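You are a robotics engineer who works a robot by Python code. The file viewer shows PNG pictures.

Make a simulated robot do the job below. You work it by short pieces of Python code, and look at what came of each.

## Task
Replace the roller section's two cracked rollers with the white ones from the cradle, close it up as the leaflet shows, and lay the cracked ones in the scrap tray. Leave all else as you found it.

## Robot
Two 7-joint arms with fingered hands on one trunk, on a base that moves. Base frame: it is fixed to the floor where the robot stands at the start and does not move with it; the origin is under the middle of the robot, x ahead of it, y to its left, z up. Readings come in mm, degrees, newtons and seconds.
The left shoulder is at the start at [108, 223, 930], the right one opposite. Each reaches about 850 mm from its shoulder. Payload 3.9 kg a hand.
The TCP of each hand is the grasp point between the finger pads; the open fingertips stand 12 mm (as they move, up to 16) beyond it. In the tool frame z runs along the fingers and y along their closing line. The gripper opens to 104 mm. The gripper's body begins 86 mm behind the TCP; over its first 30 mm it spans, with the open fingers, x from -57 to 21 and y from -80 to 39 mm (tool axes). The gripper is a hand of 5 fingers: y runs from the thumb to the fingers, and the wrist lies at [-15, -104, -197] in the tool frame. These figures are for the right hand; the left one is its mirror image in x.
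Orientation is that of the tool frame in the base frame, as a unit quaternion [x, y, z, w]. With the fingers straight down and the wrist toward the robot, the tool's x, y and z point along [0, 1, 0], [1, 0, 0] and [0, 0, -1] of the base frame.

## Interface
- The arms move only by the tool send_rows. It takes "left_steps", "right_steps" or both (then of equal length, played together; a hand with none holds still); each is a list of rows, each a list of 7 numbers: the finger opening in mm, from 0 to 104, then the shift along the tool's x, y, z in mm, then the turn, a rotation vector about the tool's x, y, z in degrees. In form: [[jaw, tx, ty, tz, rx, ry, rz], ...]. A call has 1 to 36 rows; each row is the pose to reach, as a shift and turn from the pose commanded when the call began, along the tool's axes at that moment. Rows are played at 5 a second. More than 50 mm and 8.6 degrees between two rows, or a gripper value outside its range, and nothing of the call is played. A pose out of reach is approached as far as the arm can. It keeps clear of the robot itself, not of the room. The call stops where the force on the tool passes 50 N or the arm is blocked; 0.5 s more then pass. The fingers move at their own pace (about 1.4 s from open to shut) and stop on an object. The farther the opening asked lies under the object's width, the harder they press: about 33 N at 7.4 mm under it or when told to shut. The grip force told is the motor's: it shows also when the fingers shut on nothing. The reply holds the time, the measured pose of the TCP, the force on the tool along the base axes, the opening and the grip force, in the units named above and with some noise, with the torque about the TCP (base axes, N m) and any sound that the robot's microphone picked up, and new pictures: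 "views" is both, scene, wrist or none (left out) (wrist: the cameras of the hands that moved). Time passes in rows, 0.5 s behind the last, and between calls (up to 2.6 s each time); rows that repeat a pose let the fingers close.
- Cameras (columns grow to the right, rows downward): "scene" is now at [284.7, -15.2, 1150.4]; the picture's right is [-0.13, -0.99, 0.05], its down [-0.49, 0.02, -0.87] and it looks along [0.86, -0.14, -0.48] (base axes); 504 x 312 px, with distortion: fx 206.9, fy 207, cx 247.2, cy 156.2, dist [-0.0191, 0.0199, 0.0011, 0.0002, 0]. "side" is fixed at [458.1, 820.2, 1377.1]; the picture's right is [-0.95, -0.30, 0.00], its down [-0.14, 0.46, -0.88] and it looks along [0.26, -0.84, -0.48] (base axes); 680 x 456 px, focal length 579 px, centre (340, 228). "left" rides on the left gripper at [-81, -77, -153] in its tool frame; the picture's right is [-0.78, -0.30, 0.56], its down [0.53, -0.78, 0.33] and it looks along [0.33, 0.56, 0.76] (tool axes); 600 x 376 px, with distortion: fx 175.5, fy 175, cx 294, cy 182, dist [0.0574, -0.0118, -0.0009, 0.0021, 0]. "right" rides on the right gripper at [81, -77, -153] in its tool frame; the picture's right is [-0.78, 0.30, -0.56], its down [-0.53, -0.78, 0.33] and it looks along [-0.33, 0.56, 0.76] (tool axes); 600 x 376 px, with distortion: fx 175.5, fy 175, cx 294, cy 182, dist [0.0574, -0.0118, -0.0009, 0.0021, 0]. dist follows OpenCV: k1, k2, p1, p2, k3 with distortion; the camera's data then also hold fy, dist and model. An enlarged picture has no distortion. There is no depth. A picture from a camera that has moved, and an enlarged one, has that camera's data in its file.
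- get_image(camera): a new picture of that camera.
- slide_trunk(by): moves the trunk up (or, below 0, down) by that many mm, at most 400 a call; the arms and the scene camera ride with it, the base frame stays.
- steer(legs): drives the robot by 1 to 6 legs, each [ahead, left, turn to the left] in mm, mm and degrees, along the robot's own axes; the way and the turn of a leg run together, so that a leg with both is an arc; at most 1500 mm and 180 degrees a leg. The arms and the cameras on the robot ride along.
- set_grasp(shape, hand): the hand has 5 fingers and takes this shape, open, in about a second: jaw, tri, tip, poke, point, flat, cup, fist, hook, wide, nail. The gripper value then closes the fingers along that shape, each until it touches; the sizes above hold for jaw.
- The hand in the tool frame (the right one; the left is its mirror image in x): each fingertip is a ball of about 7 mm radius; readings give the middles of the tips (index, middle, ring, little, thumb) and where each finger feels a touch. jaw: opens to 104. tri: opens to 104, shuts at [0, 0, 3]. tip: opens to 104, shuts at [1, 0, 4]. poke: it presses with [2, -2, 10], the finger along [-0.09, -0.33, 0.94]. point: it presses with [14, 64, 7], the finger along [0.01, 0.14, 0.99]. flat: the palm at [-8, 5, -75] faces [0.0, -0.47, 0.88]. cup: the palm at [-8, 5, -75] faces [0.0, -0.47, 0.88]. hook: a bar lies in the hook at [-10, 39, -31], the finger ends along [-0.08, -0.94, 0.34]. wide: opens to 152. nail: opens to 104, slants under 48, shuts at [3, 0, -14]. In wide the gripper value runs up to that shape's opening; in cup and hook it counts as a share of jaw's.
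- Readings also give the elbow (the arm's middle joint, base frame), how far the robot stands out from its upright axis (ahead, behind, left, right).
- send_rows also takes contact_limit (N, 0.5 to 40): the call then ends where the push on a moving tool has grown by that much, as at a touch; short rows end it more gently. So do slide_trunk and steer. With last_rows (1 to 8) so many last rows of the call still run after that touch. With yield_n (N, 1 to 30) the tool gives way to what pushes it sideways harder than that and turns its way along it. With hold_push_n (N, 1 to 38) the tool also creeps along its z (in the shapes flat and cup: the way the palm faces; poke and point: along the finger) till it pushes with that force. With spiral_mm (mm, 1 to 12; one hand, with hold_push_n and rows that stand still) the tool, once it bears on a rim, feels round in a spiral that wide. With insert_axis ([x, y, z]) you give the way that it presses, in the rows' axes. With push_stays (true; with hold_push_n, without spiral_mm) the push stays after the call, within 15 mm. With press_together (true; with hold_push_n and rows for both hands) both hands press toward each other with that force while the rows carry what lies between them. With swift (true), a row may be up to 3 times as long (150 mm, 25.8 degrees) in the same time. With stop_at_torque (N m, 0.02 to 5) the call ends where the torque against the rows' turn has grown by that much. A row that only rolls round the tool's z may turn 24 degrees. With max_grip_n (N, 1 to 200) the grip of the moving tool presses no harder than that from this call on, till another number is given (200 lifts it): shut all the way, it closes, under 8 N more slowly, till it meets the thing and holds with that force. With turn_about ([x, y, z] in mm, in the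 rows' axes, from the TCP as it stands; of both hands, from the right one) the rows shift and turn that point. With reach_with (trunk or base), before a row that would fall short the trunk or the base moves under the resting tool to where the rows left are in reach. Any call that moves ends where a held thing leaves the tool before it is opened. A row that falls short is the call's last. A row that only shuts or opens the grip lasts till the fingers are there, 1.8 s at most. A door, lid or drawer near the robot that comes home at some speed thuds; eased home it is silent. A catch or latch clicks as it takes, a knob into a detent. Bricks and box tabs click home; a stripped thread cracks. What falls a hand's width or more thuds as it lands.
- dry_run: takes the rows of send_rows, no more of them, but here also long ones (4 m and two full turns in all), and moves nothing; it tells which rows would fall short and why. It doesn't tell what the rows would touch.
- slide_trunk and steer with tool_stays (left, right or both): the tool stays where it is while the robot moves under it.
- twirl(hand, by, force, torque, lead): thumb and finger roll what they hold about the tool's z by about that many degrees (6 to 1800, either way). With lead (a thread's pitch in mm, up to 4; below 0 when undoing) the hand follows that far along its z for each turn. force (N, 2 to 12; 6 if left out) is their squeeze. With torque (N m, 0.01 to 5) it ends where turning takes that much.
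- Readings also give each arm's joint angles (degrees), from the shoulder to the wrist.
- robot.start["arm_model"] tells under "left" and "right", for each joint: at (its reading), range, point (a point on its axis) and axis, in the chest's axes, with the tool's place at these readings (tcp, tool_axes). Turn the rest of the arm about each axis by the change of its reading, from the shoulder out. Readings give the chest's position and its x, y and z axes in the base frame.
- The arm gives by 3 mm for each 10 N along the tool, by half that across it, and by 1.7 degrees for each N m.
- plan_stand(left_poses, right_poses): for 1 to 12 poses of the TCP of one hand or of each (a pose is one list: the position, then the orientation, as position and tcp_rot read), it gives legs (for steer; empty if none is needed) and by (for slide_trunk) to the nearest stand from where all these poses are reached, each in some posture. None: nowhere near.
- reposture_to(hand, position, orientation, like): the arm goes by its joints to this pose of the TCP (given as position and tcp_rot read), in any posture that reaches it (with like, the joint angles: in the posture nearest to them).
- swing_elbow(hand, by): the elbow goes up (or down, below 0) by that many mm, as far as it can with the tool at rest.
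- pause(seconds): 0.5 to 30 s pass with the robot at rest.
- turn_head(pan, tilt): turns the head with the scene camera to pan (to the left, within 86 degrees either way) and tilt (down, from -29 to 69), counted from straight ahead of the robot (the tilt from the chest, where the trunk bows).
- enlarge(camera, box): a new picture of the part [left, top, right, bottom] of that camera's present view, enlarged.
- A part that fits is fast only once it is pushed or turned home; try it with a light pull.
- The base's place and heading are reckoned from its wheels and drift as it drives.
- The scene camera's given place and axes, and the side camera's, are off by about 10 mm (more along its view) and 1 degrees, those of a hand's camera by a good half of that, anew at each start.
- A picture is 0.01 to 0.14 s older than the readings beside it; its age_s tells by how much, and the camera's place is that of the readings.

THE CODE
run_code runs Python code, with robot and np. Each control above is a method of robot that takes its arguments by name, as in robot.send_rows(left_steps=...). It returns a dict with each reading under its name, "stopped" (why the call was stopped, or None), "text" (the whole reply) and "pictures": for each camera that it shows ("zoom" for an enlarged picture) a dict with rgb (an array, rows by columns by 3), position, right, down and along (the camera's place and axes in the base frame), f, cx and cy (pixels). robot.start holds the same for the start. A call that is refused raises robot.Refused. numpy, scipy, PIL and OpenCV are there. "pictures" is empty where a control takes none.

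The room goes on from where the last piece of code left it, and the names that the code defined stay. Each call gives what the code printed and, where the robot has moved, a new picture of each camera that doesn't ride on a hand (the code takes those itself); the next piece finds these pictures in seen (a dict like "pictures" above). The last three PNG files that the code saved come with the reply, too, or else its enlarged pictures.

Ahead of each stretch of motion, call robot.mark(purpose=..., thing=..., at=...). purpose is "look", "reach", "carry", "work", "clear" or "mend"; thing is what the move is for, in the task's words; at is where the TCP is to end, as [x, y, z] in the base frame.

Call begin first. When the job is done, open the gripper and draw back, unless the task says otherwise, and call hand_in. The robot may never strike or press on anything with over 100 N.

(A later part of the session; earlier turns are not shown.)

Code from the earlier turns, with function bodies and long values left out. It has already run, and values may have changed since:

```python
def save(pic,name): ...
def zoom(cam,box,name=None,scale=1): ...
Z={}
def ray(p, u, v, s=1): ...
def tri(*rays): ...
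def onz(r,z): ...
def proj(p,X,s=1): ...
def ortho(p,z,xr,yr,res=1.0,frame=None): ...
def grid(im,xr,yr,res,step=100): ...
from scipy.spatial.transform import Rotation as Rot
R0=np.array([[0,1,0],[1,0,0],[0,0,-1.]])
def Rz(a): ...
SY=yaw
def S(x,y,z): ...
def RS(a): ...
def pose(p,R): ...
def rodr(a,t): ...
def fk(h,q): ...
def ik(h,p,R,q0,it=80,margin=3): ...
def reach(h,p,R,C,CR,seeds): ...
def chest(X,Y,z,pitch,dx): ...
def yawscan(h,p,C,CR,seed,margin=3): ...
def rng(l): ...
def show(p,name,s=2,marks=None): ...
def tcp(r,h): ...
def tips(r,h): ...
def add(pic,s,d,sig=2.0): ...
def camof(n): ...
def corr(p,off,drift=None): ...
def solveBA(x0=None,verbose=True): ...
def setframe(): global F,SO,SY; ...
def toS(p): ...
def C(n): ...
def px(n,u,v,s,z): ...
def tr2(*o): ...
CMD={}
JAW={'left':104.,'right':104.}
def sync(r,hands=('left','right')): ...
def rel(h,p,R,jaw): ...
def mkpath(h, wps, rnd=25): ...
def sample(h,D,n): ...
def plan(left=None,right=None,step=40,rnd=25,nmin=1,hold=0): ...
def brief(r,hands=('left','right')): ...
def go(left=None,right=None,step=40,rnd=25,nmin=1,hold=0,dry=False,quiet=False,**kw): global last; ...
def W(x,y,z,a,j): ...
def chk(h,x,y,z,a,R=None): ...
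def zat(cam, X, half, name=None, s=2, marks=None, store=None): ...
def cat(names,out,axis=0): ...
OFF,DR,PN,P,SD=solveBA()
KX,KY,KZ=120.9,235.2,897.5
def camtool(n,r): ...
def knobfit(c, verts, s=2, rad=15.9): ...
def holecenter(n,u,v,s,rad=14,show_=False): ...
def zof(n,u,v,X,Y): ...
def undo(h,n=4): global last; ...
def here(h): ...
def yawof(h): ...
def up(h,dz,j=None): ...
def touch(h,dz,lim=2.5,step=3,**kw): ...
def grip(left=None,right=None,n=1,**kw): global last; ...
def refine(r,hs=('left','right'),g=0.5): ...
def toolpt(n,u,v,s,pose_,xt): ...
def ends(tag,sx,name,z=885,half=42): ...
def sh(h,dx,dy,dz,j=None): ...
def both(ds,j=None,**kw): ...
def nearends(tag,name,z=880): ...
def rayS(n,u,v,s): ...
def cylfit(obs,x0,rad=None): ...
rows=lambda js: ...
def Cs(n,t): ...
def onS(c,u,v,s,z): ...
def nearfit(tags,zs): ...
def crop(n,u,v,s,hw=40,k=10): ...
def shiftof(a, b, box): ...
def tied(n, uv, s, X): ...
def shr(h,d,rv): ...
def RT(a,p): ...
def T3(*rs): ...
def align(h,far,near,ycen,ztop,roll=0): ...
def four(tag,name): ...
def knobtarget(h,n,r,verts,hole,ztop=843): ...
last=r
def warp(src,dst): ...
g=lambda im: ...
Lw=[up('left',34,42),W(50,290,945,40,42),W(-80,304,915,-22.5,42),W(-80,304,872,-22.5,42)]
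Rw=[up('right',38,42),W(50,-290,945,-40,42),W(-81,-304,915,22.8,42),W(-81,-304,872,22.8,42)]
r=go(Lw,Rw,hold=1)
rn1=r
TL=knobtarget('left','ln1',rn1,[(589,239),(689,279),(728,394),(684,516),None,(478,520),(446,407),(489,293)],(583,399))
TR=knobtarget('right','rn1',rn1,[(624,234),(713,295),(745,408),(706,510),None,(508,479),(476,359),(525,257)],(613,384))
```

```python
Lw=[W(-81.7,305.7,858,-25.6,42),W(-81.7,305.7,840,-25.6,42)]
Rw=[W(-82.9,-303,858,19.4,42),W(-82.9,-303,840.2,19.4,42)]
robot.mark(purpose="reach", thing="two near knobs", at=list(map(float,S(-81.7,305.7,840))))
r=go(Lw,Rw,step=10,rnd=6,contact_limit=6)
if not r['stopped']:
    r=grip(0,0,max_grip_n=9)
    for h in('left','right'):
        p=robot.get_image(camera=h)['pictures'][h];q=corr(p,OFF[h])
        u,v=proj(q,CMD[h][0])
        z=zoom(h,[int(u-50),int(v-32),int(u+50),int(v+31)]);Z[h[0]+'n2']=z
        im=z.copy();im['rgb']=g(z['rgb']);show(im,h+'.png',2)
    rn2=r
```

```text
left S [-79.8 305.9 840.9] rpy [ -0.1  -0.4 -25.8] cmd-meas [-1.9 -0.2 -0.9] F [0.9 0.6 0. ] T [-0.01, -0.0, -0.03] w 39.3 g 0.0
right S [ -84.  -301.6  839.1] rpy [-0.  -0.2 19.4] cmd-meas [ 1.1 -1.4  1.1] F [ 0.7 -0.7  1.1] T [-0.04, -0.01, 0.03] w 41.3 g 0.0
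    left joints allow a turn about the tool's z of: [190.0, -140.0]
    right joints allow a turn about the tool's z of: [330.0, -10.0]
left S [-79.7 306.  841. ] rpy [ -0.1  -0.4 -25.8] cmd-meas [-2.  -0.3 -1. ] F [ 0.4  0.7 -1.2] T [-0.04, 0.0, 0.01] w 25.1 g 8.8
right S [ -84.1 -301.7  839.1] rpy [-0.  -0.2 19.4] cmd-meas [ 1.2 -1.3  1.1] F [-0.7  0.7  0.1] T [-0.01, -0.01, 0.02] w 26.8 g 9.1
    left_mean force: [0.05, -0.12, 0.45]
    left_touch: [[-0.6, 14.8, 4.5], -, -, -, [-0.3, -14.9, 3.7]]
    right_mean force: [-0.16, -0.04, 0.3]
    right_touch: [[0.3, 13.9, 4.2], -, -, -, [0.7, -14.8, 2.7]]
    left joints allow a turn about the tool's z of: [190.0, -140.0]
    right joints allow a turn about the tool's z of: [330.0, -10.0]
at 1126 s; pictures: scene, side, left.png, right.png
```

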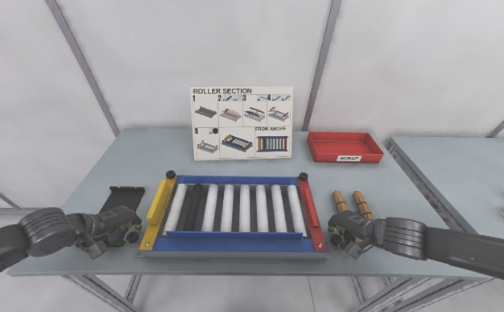

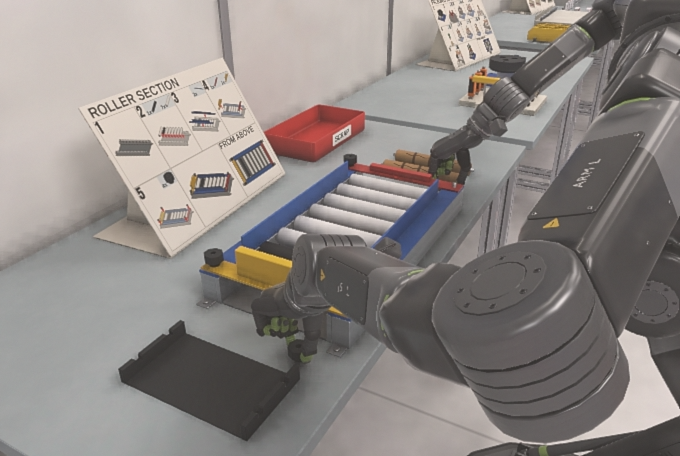

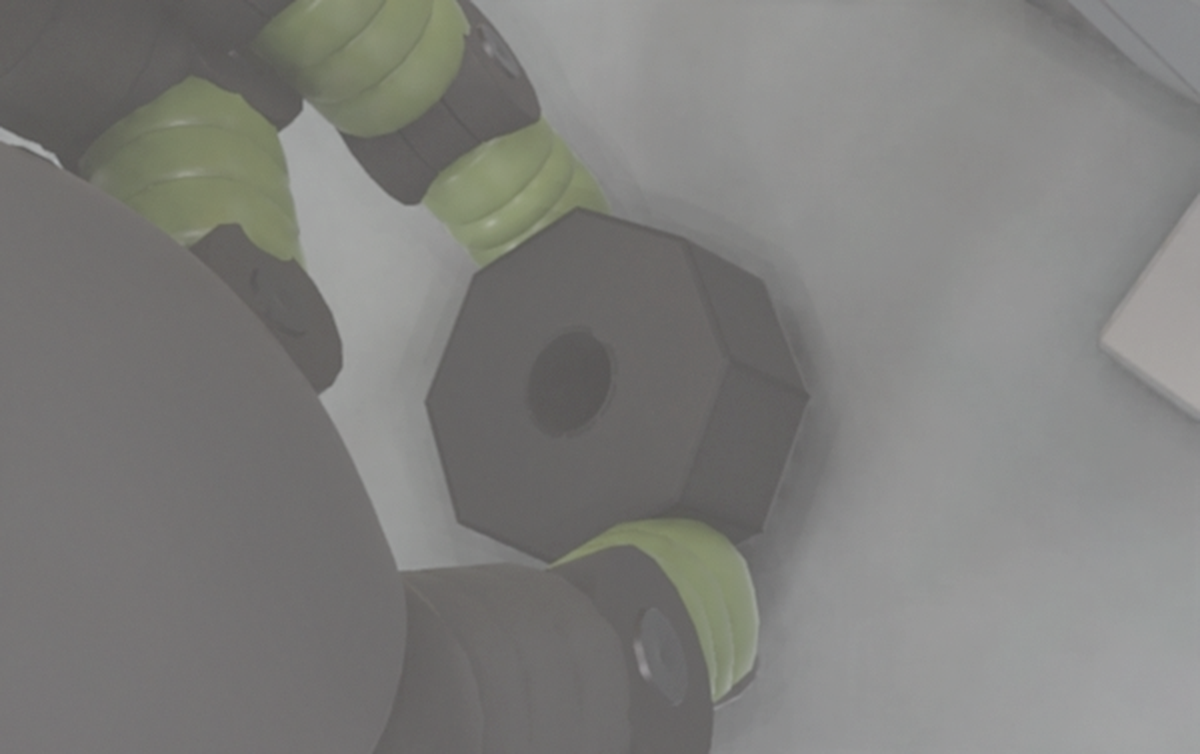

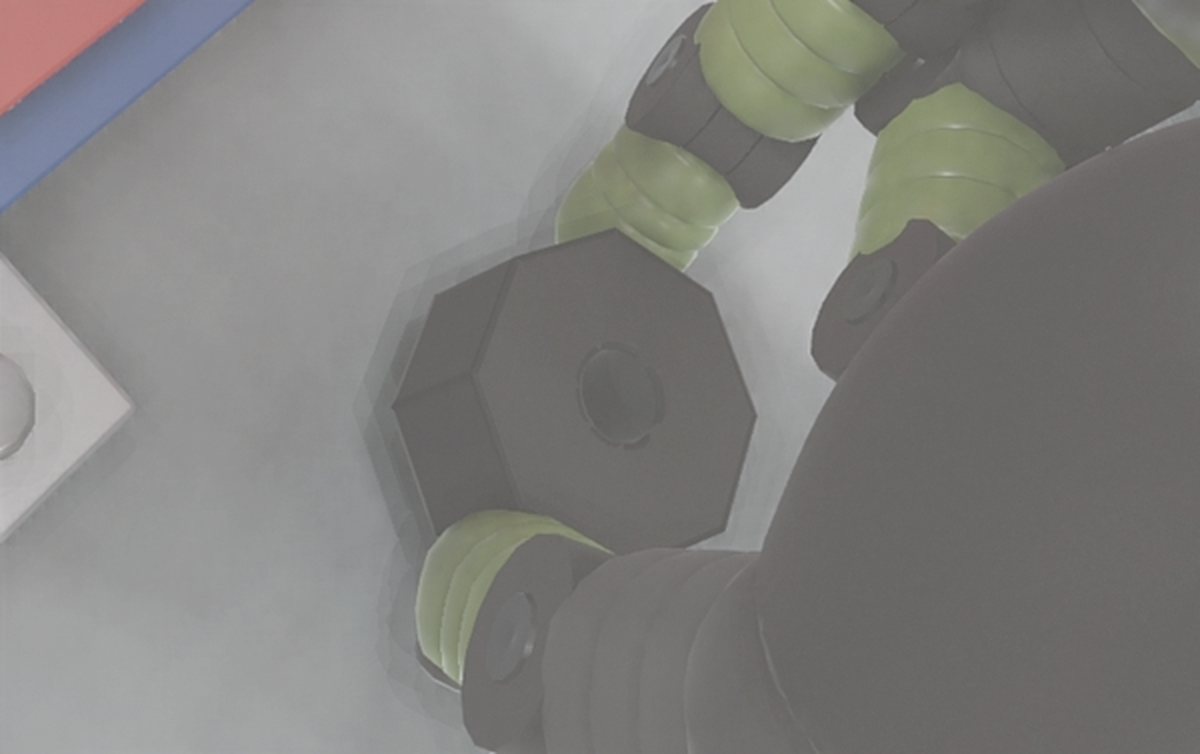

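```python
Lw=[up('left',45),W(-110,285,922,-25.6,0),W(-KX,KY,922,-25.6,0),W(-KX,KY,912,-25.6,0)]
Rw=[up('right',45),W(-110,-285,922,19.4,0),W(-KX,-KY,922,19.4,0),W(-KX,-KY,912,19.4,0)]
d=go(Lw,Rw,step=22,rnd=15,dry=True)
for a in(-25,0,35): chk('left',-KX,KY,912,a)
for a in(19,0,-50): chk('right',-KX,-KY,912,a)
print(last['left_joint angles'],last['right_joint angles'])
print([j['range'] for j in robot.start['arm_model']['right']['joints']] if 'joints' in robot.start['arm_model']['right'] else robot.start['arm_model']['right'])
```

```text
9 rows: every row is in reach
left fingertips at the last pose, as now bent (base frame): [[660.0, 169.0, 908.0], [648.0, 191.0, 965.0], [655.0, 206.0, 973.0], [661.0, 215.0, 979.0], [630.0, 193.0, 909.0]]
right fingertips at the last pose, as now bent (base frame): [[574.0, -277.0, 908.0], [552.0, -288.0, 965.0], [551.0, -306.0, 973.0], [553.0, -316.0, 979.0], [534.0, -283.0, 909.0]]
left (-120.9, 235.2, 912, -25) err 0.1 [26.0, 76.0, -47.0, 134.0, 45.0, -53.0, 37.0]
left (-120.9, 235.2, 912, 0) err 0.1 [24.0, 67.0, -45.0, 139.0, 29.0, -76.0, 64.0]
left (-120.9, 235.2, 912, 35) err 0.0 [26.0, 49.0, -45.0, 137.0, 16.0, -111.0, 88.0]
right (-120.9, -235.2, 912, 19) err 0.0 [88.0, 72.0, -116.0, 137.0, -147.0, 52.0, -113.0]
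right (-120.9, -235.2, 912, 0) err 0.0 [83.0, 66.0, -111.0, 139.0, -152.0, 70.0, -91.0]
right (-120.9, -235.2, 912, -50) err 0.0 [74.0, 47.0, -99.0, 133.0, -138.0, 110.0, -45.0]
[23.3, 76.3, -51.4, 115.1, 52.5, -35.0, 20.3] [82.5, 73.4, -119.8, 119.3, -151.0, 32.9, -118.9]
{'at': [149.63, 52.7, -65.33, 103.92, -81.62, 115.29, -126.58], 'range': [[-66.0, 170.0], [-23.0, 147.0], [-147.0, 147.0], [2.0, 144.0], [-164.0, 164.0], [-115.0, 115.0], [-172.0, 172.0]], 'point': [[37.5, -153.3, 0.1], [37.5, -222.8, 0.1], [67.5, -301.0, 51.6], [137.5, -472.4, 188.4], [136.6, -414.9, 268.7], [122.2, -265.6, 409.4], [168.5, -265.6, 379.8]], 'axis': [[-0.0001, -1.0, 0.0002], [0.864, -0.0002, -0.5034], [0.305, -0.7954, 0.5238], [-0.9523, -0.2528, 0.1706], [-0.0702, 0.7261, 0.684], [-0.4324, 0.5958, -0.6768], [0.8428, 0.0003, -0.5383]], 'slides': [False, False, False, False, False, False, False], 'tcp': [288.9, -250.5, 261.0], 'tool_axes': [[-0.0004, 1.0, -0.0001], [0.9371, 0.0004, 0.3491], [0.3491, 0.0, -0.9371]]}
at 1126 s; pictures: scene, side
```

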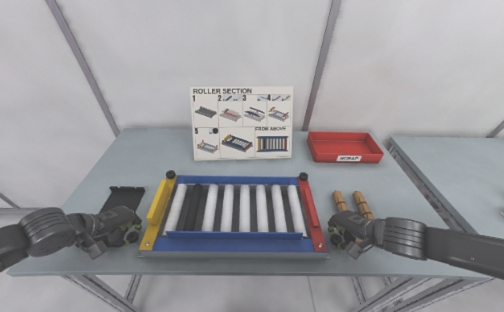

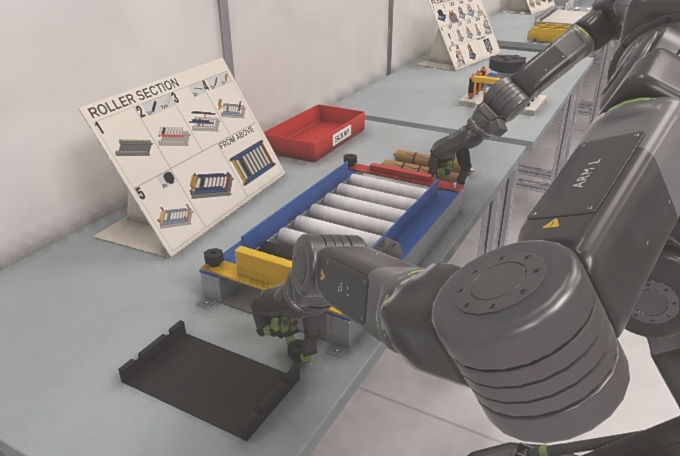

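```python
ends('m0',-1,'e0.png')
zat('side',S(-KX,KY,892),35,None,1.5,None,'dm0L');zat('side',S(-KX,-KY,892),30,None,1.5,None,'dm0R')
robot.mark(purpose="carry", thing="two near knobs to their studs", at=list(map(float,S(-KX,KY,912))))
r=go(Lw,Rw,step=22,rnd=15,hold=1);rn3=r
ends('m1',-1,'e1.png');cat(['e0.png','e1.png'],'e.png')
zat('side',S(-KX,KY,892),35,'a.png',1,[S(-KX,KY,887.3)],'dm1L');zat('side',S(-KX,-KY,892),30,'b.png',1,[S(-KX,-KY,887.3)],'dm1R')
cat(['a.png','b.png'],'d.png',1)
for h in('left','right'):
    p=robot.get_image(camera=h)['pictures'][h];q=corr(p,OFF[h])
    u,v=proj(q,CMD[h][0]-[0,0,10])
    z=zoom(h,[int(u-60),int(v-38),int(u+60),int(v+37)]);Z[h[0]+'n3']=z
    im=corr(z,OFF[h]);im['rgb']=g(z['rgb']);show(im,h+'.png',1.5,[S(-KX,KY if h=='left' else -KY,887.3),S(-KX,KY if h=='left' else -KY,878.2)])
cat(['left.png','right.png'],'h.png',1)
```

```text
left S [-120.9  234.4  912. ] rpy [ -0.1   0.1 -25.7] cmd-meas [-0.   0.8 -0. ] F [-0.8 -0.7 -1.1] T [0.01, 0.0, 0.02] w 24.8 g 8.8
right S [-118.9 -234.8  911.1] rpy [-0.1 -0.2 19.4] cmd-meas [-2.  -0.4  0.9] F [ 0.4 -0.5 -1.3] T [0.04, -0.01, -0.02] w 27.1 g 9.1
    left_touch: [[-1.0, 15.1, 4.5], -, -, -, [0.4, -16.0, 3.9]]
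    right_touch: [[-0.6, 13.9, 5.1], -, -, -, [0.4, -15.1, 2.2]]
    left joints allow a turn about the tool's z of: [220.0, -70.0]
    right joints allow a turn about the tool's z of: [320.0, -30.0]
at 1128 s; pictures: scene, side, e.png, d.png, h.png
```

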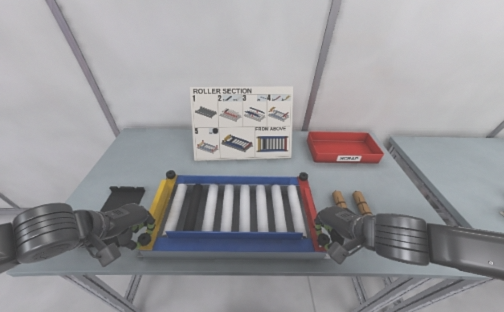

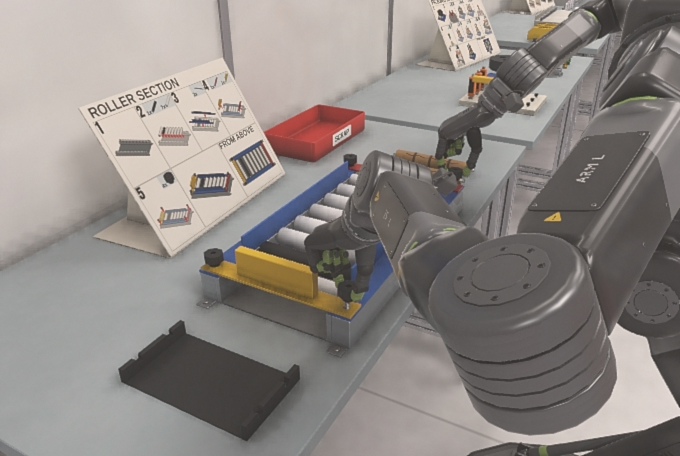

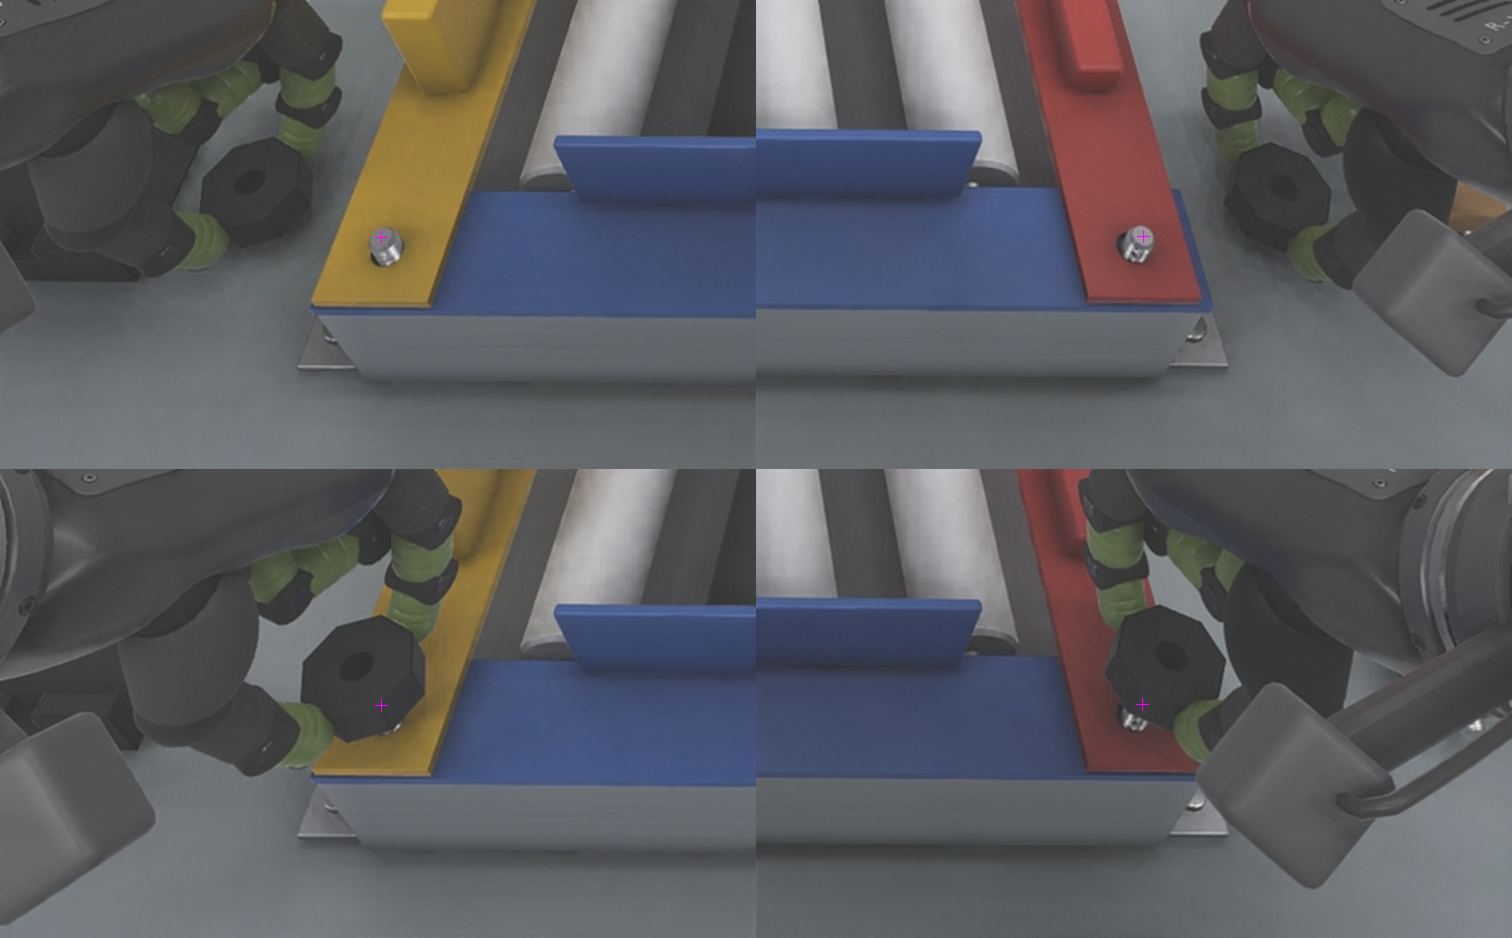

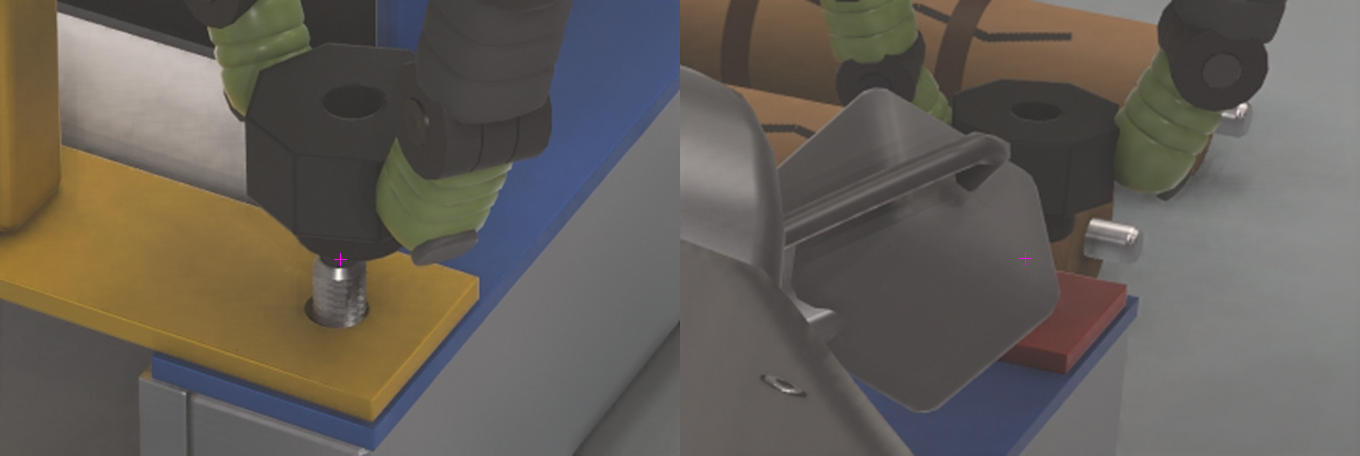

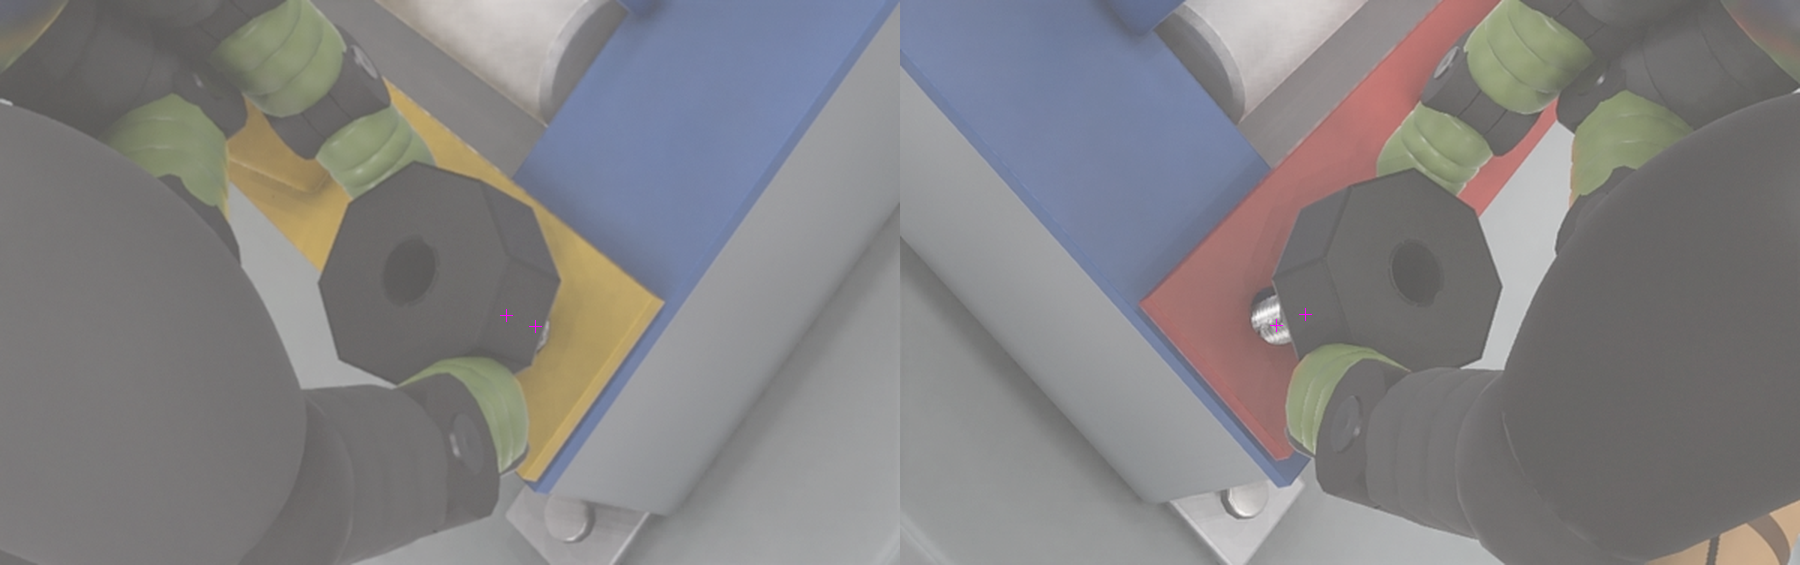

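```python
for k,sy in(('L',1),('R',-1)):
    show(corr(Z['dm0'+k],OFF['side'],DR),k+'.png',1,[S(-KX,sy*KY,887.3)])
cat(['L.png','R.png'],'d.png',1)
```

```text
at 1128 s; pictures: d.png
```

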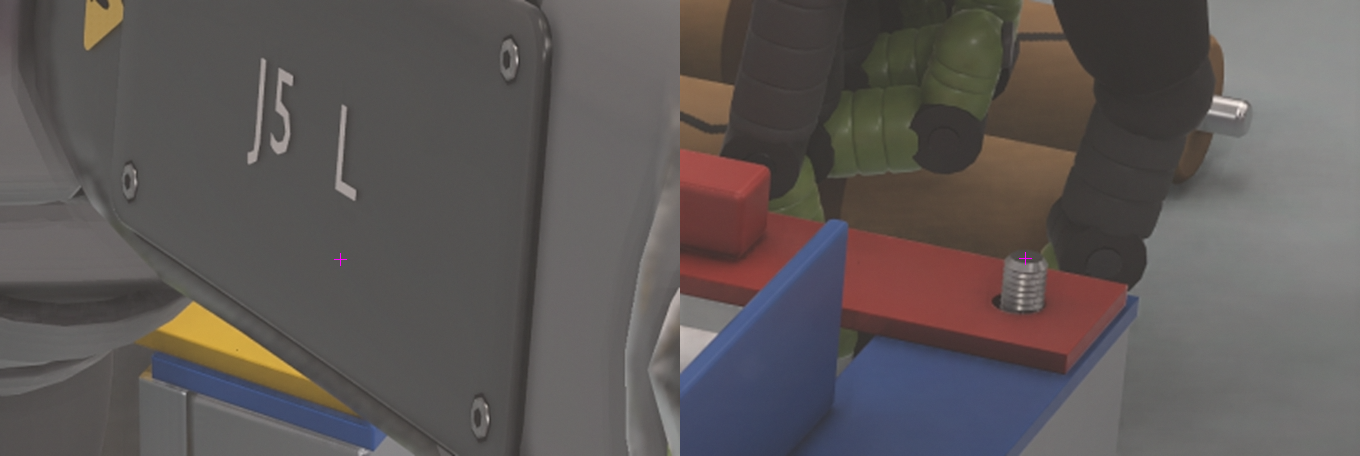

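```python
for k,sy,st,hs,hd,sd,hh,hs2 in(('L',1,(385,238.5),(357,194),(353.5,101),(340.5,259),(409,270),'l'),('R',-1,(384,236),(416,187),(356.5,110),(346,258),(516,272),'r')):
    sft,m=shiftof('sm0'+k,'sm1'+k,(330,70,450,150) if k=='L' else (60,70,180,150));print(sft,m)
    cs=tied('sm1'+k,np.array(st)+1.5*np.array(sft),1.5,(-KX,sy*KY,887.3))
    cd=tied('dm1'+k,sd,1,(-KX,sy*KY,887.3))
    P,e=T3(ray(cs,*hs,1.5),ray(cd,*hd,1));print(k,P,e,'offset',P[:2]-[-KX,sy*KY])
    print('  scene at 915',onS(cs,*hs,1.5,915),'side',onS(cd,*hd,1,915))
    h=camof(hs2+'n3');c=camtool(hs2+'n3',rn3)
    print('  tool',onz(ray(c,*hh,1.5),-3))
print(knobfit(camtool('ln3',rn3),[(414,161),(481,182),(508,259),None,None,(338,359),(318,284),(350,202)],1.5,15.75))
print(knobfit(camtool('rn3',rn3),[(514,168),(575,206),(602,288),(583,359),None,None,(424,258),(449,186)],1.5,15.75))
```

```text
[-0.07, -0.29] 0.993598222732544
L [-122.   234.3  915.6] [0.54, 0.54] offset [-1.1 -0.9]
  scene at 915 [-121.1  234.8  915. ] side [-122.3  233.8  915. ]
  tool [-0. -0. -3.]
[0.11, -0.3] 0.9740519523620605
R [-119.4 -237.7  915.1] [0.03, 0.03] offset [ 1.5 -2.5]
  scene at 915 [-119.4 -237.7  915. ] side [-119.4 -237.9  915. ]
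  tool [-1.7 -0.  -3. ]
(array([ -0.6,  -0.9,  -4.2, 113.9]), np.float64(4.368913874195976))
(array([-0.7, -1.3, -5.2, 67.7]), np.float64(11.299728143916195))
at 1128 s; pictures: none, as the robot has not moved
```

```python
robot.mark(purpose="carry", thing="near-left knob onto its stud", at=list(map(float,S(-KX,KY,902))))
r=go([sh('left',1,0.8,-2),sh('left',1,0.8,-12)],step=3,rnd=1,contact_limit=3)
robot.mark(purpose="carry", thing="near-right knob onto its stud", at=list(map(float,S(-KX,-KY,902))))
r=go(None,[sh('right',-1.5,2.5,-2),sh('right',-1.5,2.5,-12)],step=3,rnd=1,contact_limit=3);rn4=r
ends('m2',-1,'e.png')
zat('side',S(-KX,KY,892),35,'a.png',1,[S(-KX,KY,906.1)],'dm2L');zat('side',S(-KX,-KY,892),30,'b.png',1,[S(-KX,-KY,906.1)],'dm2R')
cat(['a.png','b.png'],'d.png',1)
```

```text
STOPPED: stopped in row 6 (left hand): the force on the tool changed by as much as was asked; the commanded pose now lies on the row's line, as far along as the tool got
left S [-120.2  235.1  902.3] rpy [ -0.1   0.1 -25.7] cmd-meas [0. 0. 0.] F [-0.2  0.8 -0.5] T [-0.03, -0.01, 0.01] w 24.5 g 8.9
    left_touch: [[-1.4, 14.2, 4.3], -, -, -, [-0.4, -14.8, 2.9]]
    right_touch: [[-0.3, 14.4, 3.8], -, -, -, [0.5, -15.2, 2.5]]
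    left joints allow a turn about the tool's z of: [220.0, -70.0]
    stopped in row 6 (left hand): the force on the tool changed by as much as was asked; the commanded pose now lies on the row's line, as far along as the tool got
STOPPED: stopped in row 7 (right hand): the force on the tool changed by as much as was asked; the commanded pose now lies on the row's line, as far along as the tool got
right S [-121.6 -232.9  902.1] rpy [-0.  -0.2 19.4] cmd-meas [0. 0. 0.] F [ 0.3 -0.8  0. ] T [-0.0, 0.02, -0.04] w 26.1 g 9.2
    left_touch: [[-0.8, 14.8, 4.1], -, -, -, [-1.2, -14.7, 2.0]]
    right_touch: [[0.0, 13.9, 4.1], -, -, -, [-1.2, -14.6, 2.5]]
    right joints allow a turn about the tool's z of: [320.0, -30.0]
    stopped in row 7 (right hand): the force on the tool changed by as much as was asked; the commanded pose now lies on the row's line, as far along as the tool got
at 1132 s; pictures: scene, side, e.png, d.png
```

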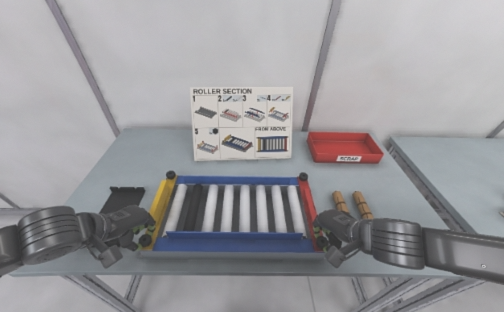

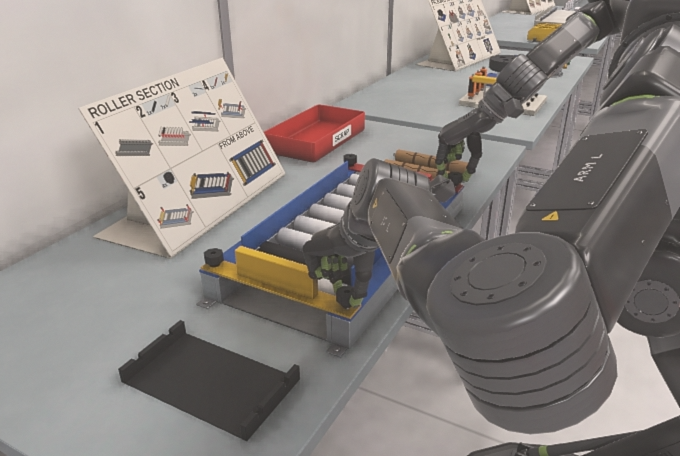

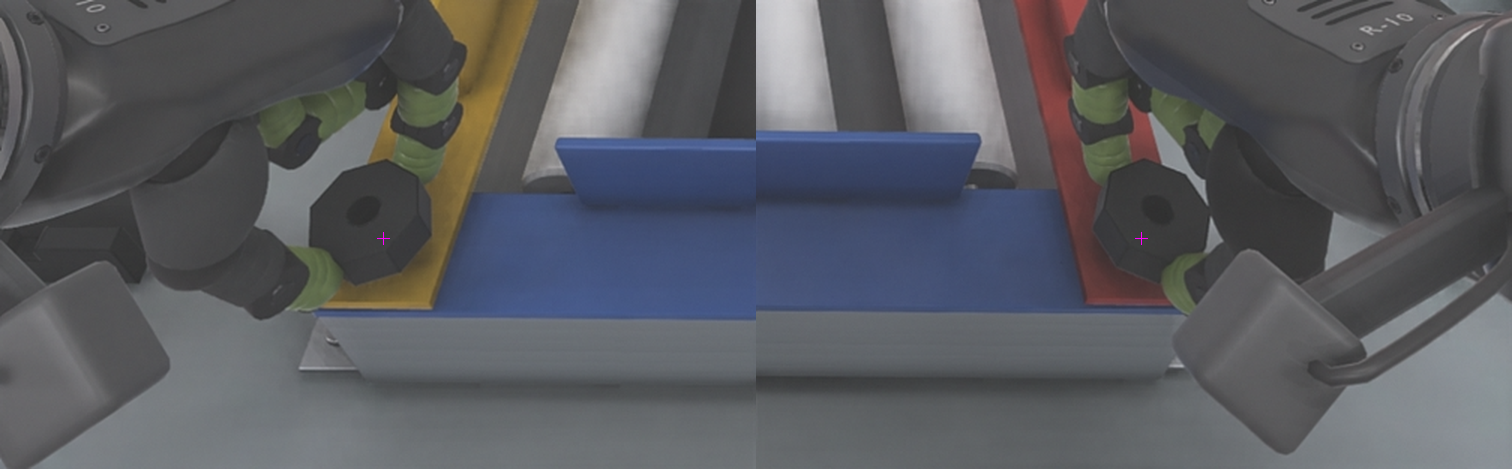

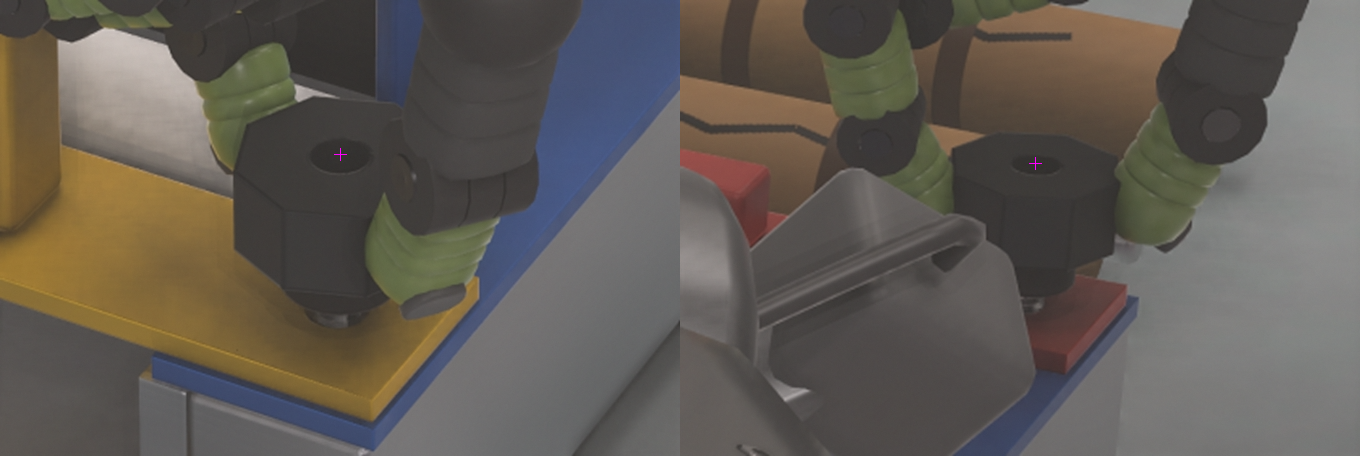

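```python
robot.mark(purpose="work", thing="near-left knob", at=list(map(float,S(-KX,KY,897))))
r=robot.twirl(hand='left', by=1800, lead=1.25, torque=0.25);last=r
sync(r,['left']);brief(r,['left'])
zat('side',S(-KX,KY,892),35,'a.png',1.5,[S(-KX,KY,901.1)],'dm3L')
```

```text
left S [-119.8  235.8  900.3] rpy [ -0.1   0.1 -25.7] cmd-meas [0. 0. 0.] F [ 0.4 -0.6  0.1] T [-0.02, -0.02, 0.01] w 27.3 g 0.1
    right_touch: [[-0.3, 15.2, 3.8], -, -, -, [-0.4, -14.6, 2.9]]
    fingers rolled: 1151.0
    strokes: 30
at 1192 s; pictures: scene, side, a.png
```

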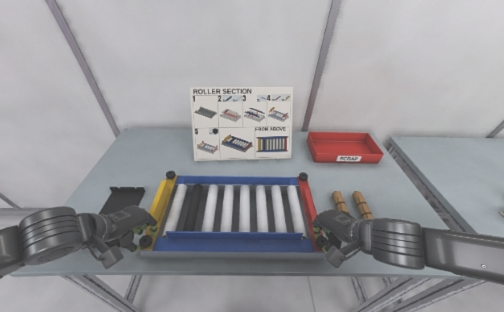

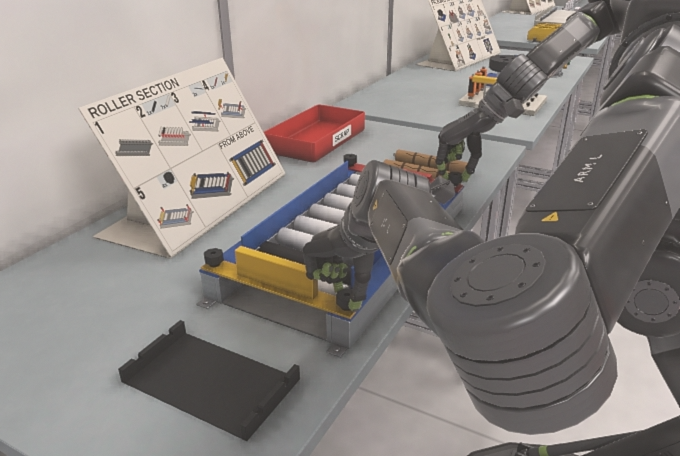

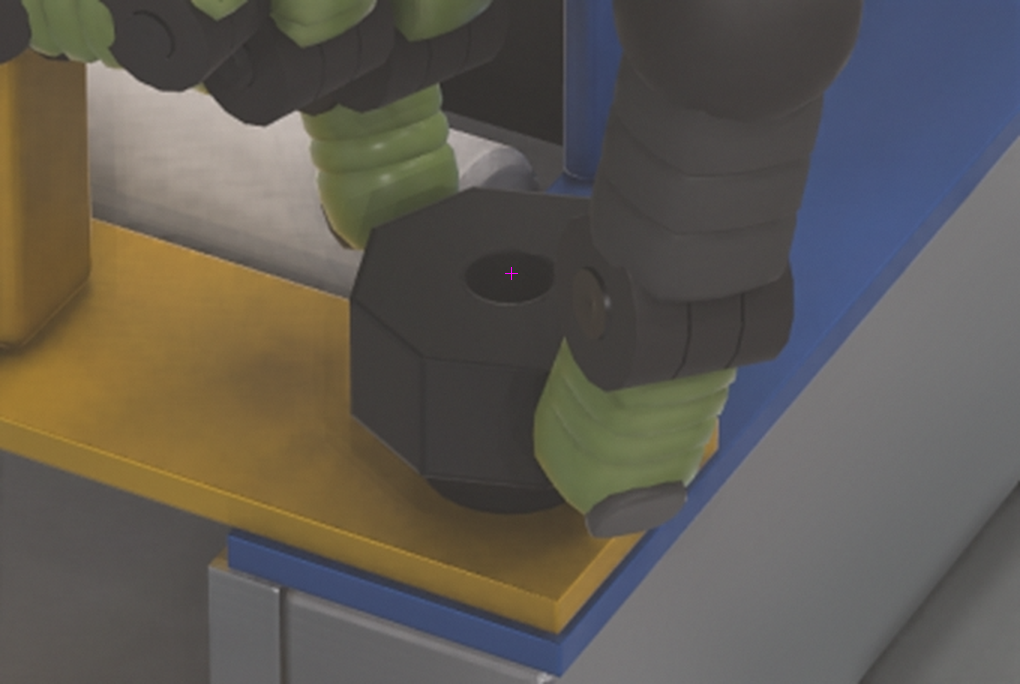

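```python
r=robot.twirl(hand='left', by=360, lead=1.25, torque=0.25);last=r
sync(r,['left']);brief(r,['left'])
zat('side',S(-KX,KY,892),35,'a.png',1.5,[S(-KX,KY,901.1)],'dm4L')
```

```text
STOPPED: the grip shut on nothing
left S [-121.7  229.8  910.3] rpy [  0.8  -0.3 -99.9] cmd-meas [0. 0. 0.] F [ 0.2 -0.3  0.7] T [-0.01, 0.01, -0.05] w 6.7 g 9.1
    left_mean force: [0.25, 0.46, 0.67]
    left_touch: [[-0.1, 11.2, 12.1], -, -, -, [0.9, -21.3, 11.7]]
    right_mean force: [0.01, -0.7, 1.31]
    right_touch: [[0.6, 13.8, 3.5], -, -, -, [-0.2, -15.4, 2.7]]
    fingers rolled: 299.0
    strokes: 9
at 1233 s; pictures: scene, side, a.png
```

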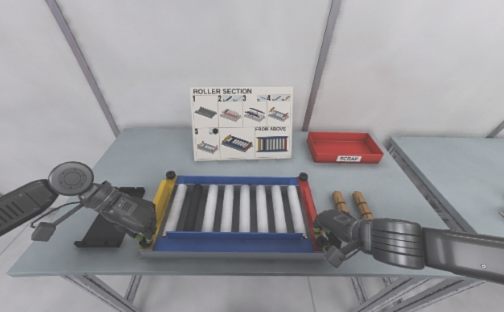

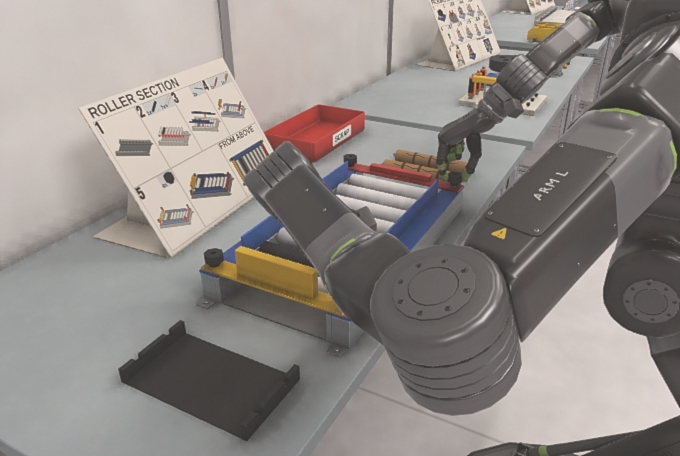

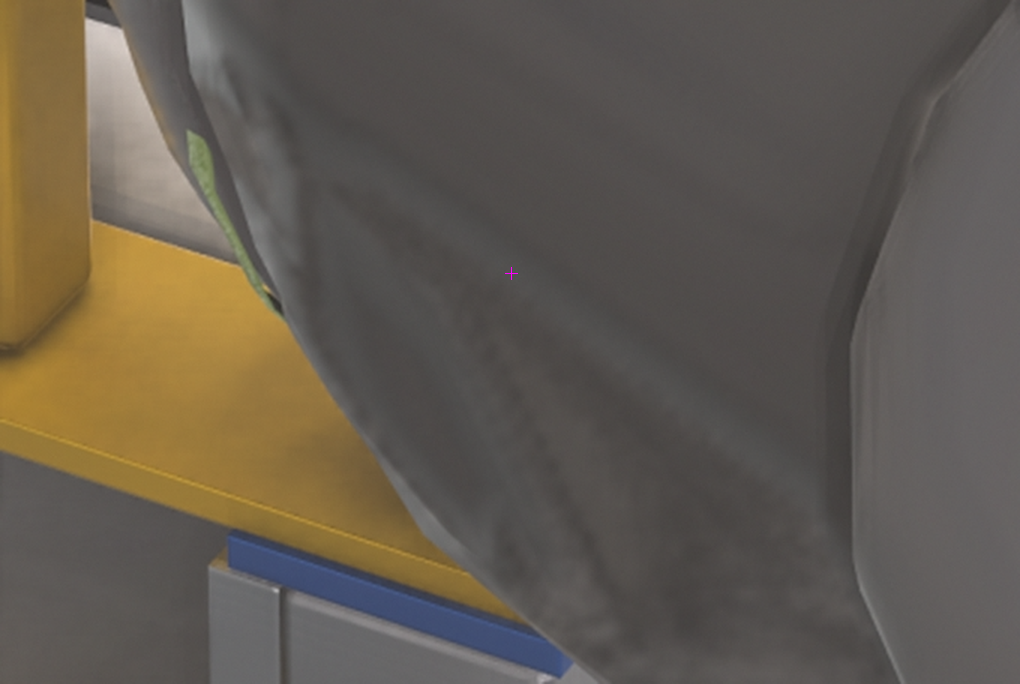

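```python
print(last['text'])
zat('scene',S(-KX,KY,895),42,'a.png',2,[S(-KX,KY,901.1)],'sm5L')
h='left';p=robot.get_image(camera=h)['pictures'][h];q=corr(p,OFF[h])
u,v=proj(q,S(-KX,KY,895))
z=zoom(h,[int(u-60),int(v-38),int(u+60),int(v+37)]);Z['ln5']=z;rn5=last
im=corr(z,OFF[h]);im['rgb']=g(z['rgb']);show(im,h+'.png',2,[S(-KX,KY,901.1)])
```

```text
t: 1232.8
left_position: [644.1, 176.3, 910.3]
left_tcp_rot: [0.983, -0.183, 0.006, 0.004]
left_wrist_force: [0.1, -0.3, 0.7]
left_mean force: [0.25, 0.46, 0.67]
left_wrist_torque: [-0.01, 0.01, -0.05]
left_grip_width: 6.7
left_grasp_force: 9.1
left_shape: tip
left_fingertips: [[-0.6, 9.3, 5.3], [9.5, -1.8, -58.1], [25.4, -5.6, -64.9], [36.5, -5.7, -70.2], [0.6, -18.0, 3.7]]
left_touch: [[-0.1, 11.2, 12.1], -, -, -, [0.9, -21.3, 11.7]]
left_joint angles: [38.2, 63.9, -46.8, 109.1, 102.7, -74.3, -67.9]
left_elbow: [480.4, 482.6, 1108.8]
right_position: [554.9, -277.6, 902.1]
right_tcp_rot: [0.655, 0.755, 0.001, 0.002]
right_wrist_force: [-0.3, -0.4, 1.2]
right_mean force: [0.01, -0.7, 1.31]
right_wrist_torque: [0.03, -0.03, -0.03]
right_grip_width: 21.8
right_grasp_force: 8.9
right_shape: tip
right_fingertips: [[0.4, 17.2, 3.3], [-7.8, -3.1, -58.8], [-26.7, -3.4, -66.0], [-36.5, -6.3, -71.3], [-0.1, -19.1, 2.9]]
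right_touch: [[0.6, 13.8, 3.5], -, -, -, [-0.2, -15.4, 2.7]]
right_joint angles: [85.2, 71.3, -114.9, 136.2, -150.2, 51.3, -111.9]
right_elbow: [286.0, -535.3, 1203.1]
trunk travel left (down, up): [-340.0, 52.0]
robot x, y, heading: [259.2, 3.7, -11.0]
stands out: [427.0, 342.0, 588.0, 597.0]
chest position: [233.9, 11.4, 1225.5]
chest axes: [[0.9805, -0.1962, -0.011], [0.1962, 0.9806, -0.0001], [0.0108, -0.0021, 0.9999]]
head pan, tilt: [-0.1, 41.9]
fingers rolled: 299.0
strokes: 9
stopped: the grip shut on nothing
at 1233 s; pictures: a.png, left.png
```

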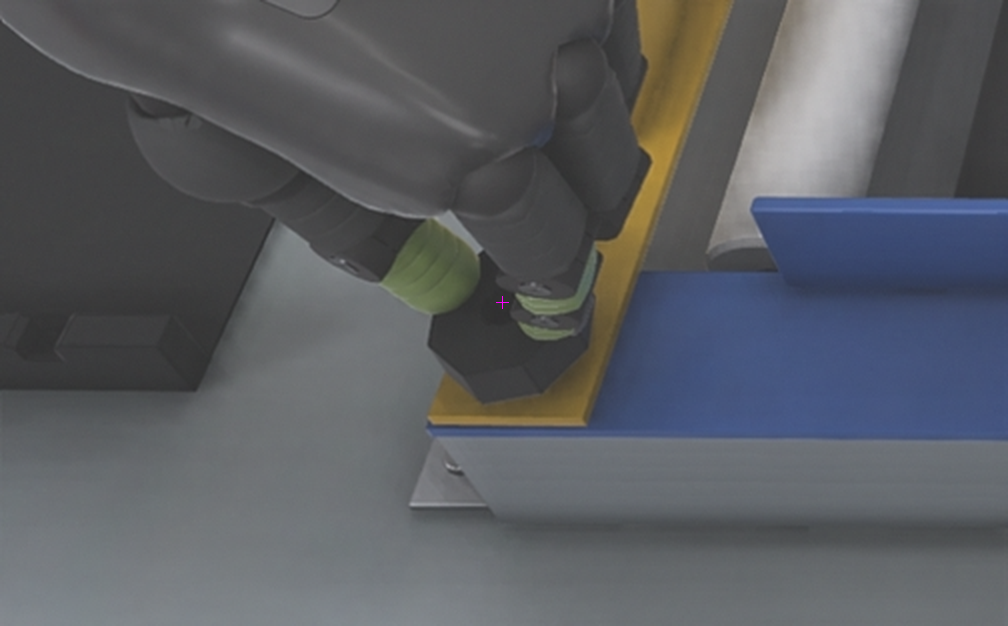

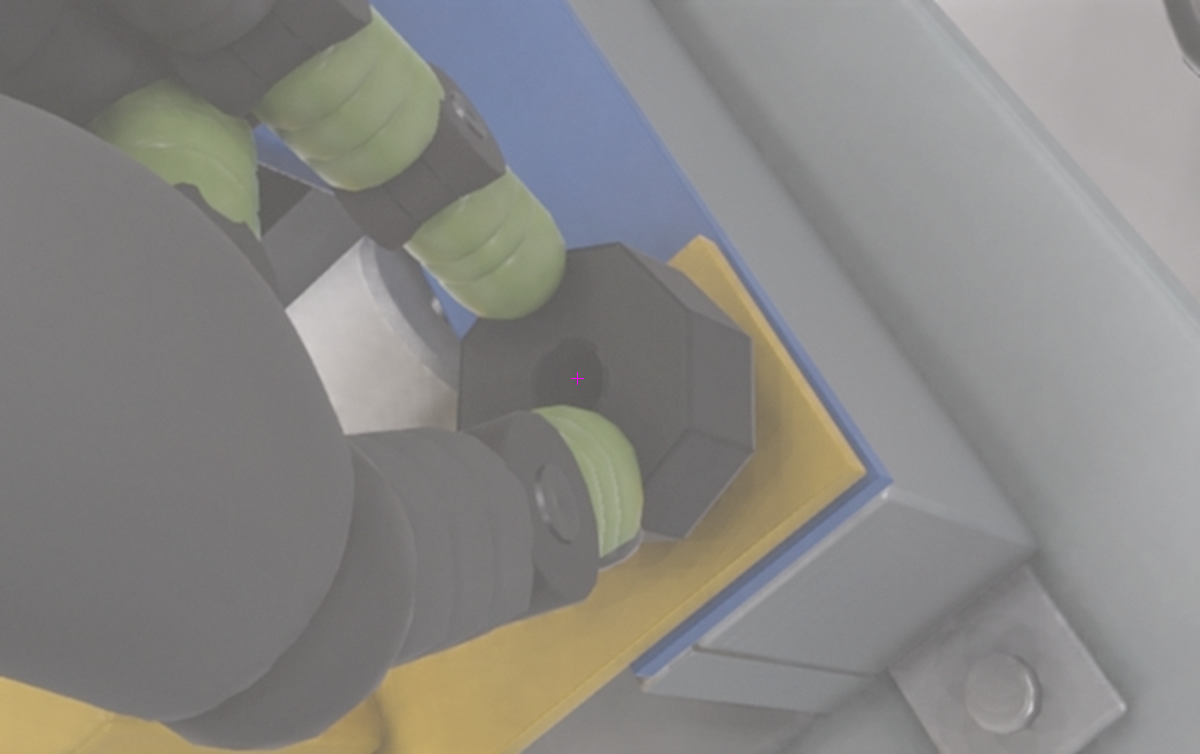

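```python
c=camtool('ln5',rn5)
x,cost=knobfit(c,[(620,242),(689,309),(689,428),None,None,None,(462,340),None],2,15.75);print(x,cost)
P=CMD['left'][0]+CMD['left'][1]@x[:3];print(toS(P))
ang=(x[3])%45-22.5;print(ang,-99.9-ang)
for uv in[(620,242),(689,309),(689,428),(462,340)]:
    p=onS(Cs('ln5',np.zeros(3)),*uv,2,901.1);hc=onS(Cs('ln5',np.zeros(3)),570,380,2,901.1);print(p,hc,np.degrees(np.arctan2(*(p-hc)[1::-1]))%45,np.linalg.norm(p-hc))
```

```text
[  1.2  -4.8  10.2 135.7] 3.1899029049225955
[-119.6  234.3  900.1]
-21.820395141024107 -78.0796048589759
[-133.   226.1  901.1] [-120.1  234.8  901.1] 33.959681081158465 15.617772601924045
[-135.5  237.7  901.1] [-120.1  234.8  901.1] 34.43383166944966 15.716971496284964
[-128.8  247.9  901.1] [-120.1  234.8  901.1] 33.6007375460042 15.703585328641125
[-111.1  222.   901.1] [-120.1  234.8  901.1] 34.93694846074977 15.69666815341606
at 1233 s; pictures: none, as the robot has not moved
```

```python
robot.mark(purpose="mend", thing="near-left knob: grip anew after the fingers rode off", at=list(map(float,S(-KX,KY,896))))
JAW['left']=8
Lw=[W(-121,233,914,-93,24),W(-120.6,235,914,-82,40),W(-120.6,235,911,-78.3,40)]
r=go(Lw,step=8,rnd=3,nmin=5,hold=1)
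r=go([W(-120.6,235,896,-78.3,40)],step=5,contact_limit=5)
if not r['stopped']:
    r=grip(0,max_grip_n=15)
    zat('scene',S(-KX,KY,895),42,'a.png',2,[S(-KX,KY,901.1)],'sm6L')
```

```text
left S [-120.4  234.3  911.8] rpy [  0.1  -0.1 -78.1] cmd-meas [-0.2  0.7 -0.8] F [0.3 0.5 0.1] T [0.01, 0.01, -0.01] w 40.0 g 0.1
    right_touch: [[0.5, 14.6, 3.9], -, -, -, [0.3, -14.8, 2.6]]
    left joints allow a turn about the tool's z of: [170.0, -120.0]
left S [-119.7  235.3  897.7] rpy [  0.1  -0.2 -78.2] cmd-meas [-0.9 -0.3 -1.7] F [-0.4  0.2 -0.7] T [-0.02, 0.01, -0.01] w 40.0 g 0.1
    right_touch: [[0.2, 14.1, 3.5], -, -, -, [0.1, -14.8, 3.2]]
    left joints allow a turn about the tool's z of: [170.0, -120.0]
left S [-119.7  235.2  897.7] rpy [  0.1  -0.1 -78.2] cmd-meas [-0.9 -0.2 -1.7] F [-0.  -0.5 -0.6] T [-0.05, 0.01, 0.0] w 27.0 g 14.8
    left_mean force: [-0.11, -0.32, 0.03]
    left_touch: [[0.3, 15.5, 3.7], -, -, -, [0.3, -14.7, 1.7]]
    right_mean force: [0.01, -0.74, 1.31]
    right_touch: [[0.3, 14.1, 3.1], -, -, -, [0.2, -14.6, 3.4]]
    left joints allow a turn about the tool's z of: [170.0, -120.0]
at 1240 s; pictures: scene, side, a.png
```

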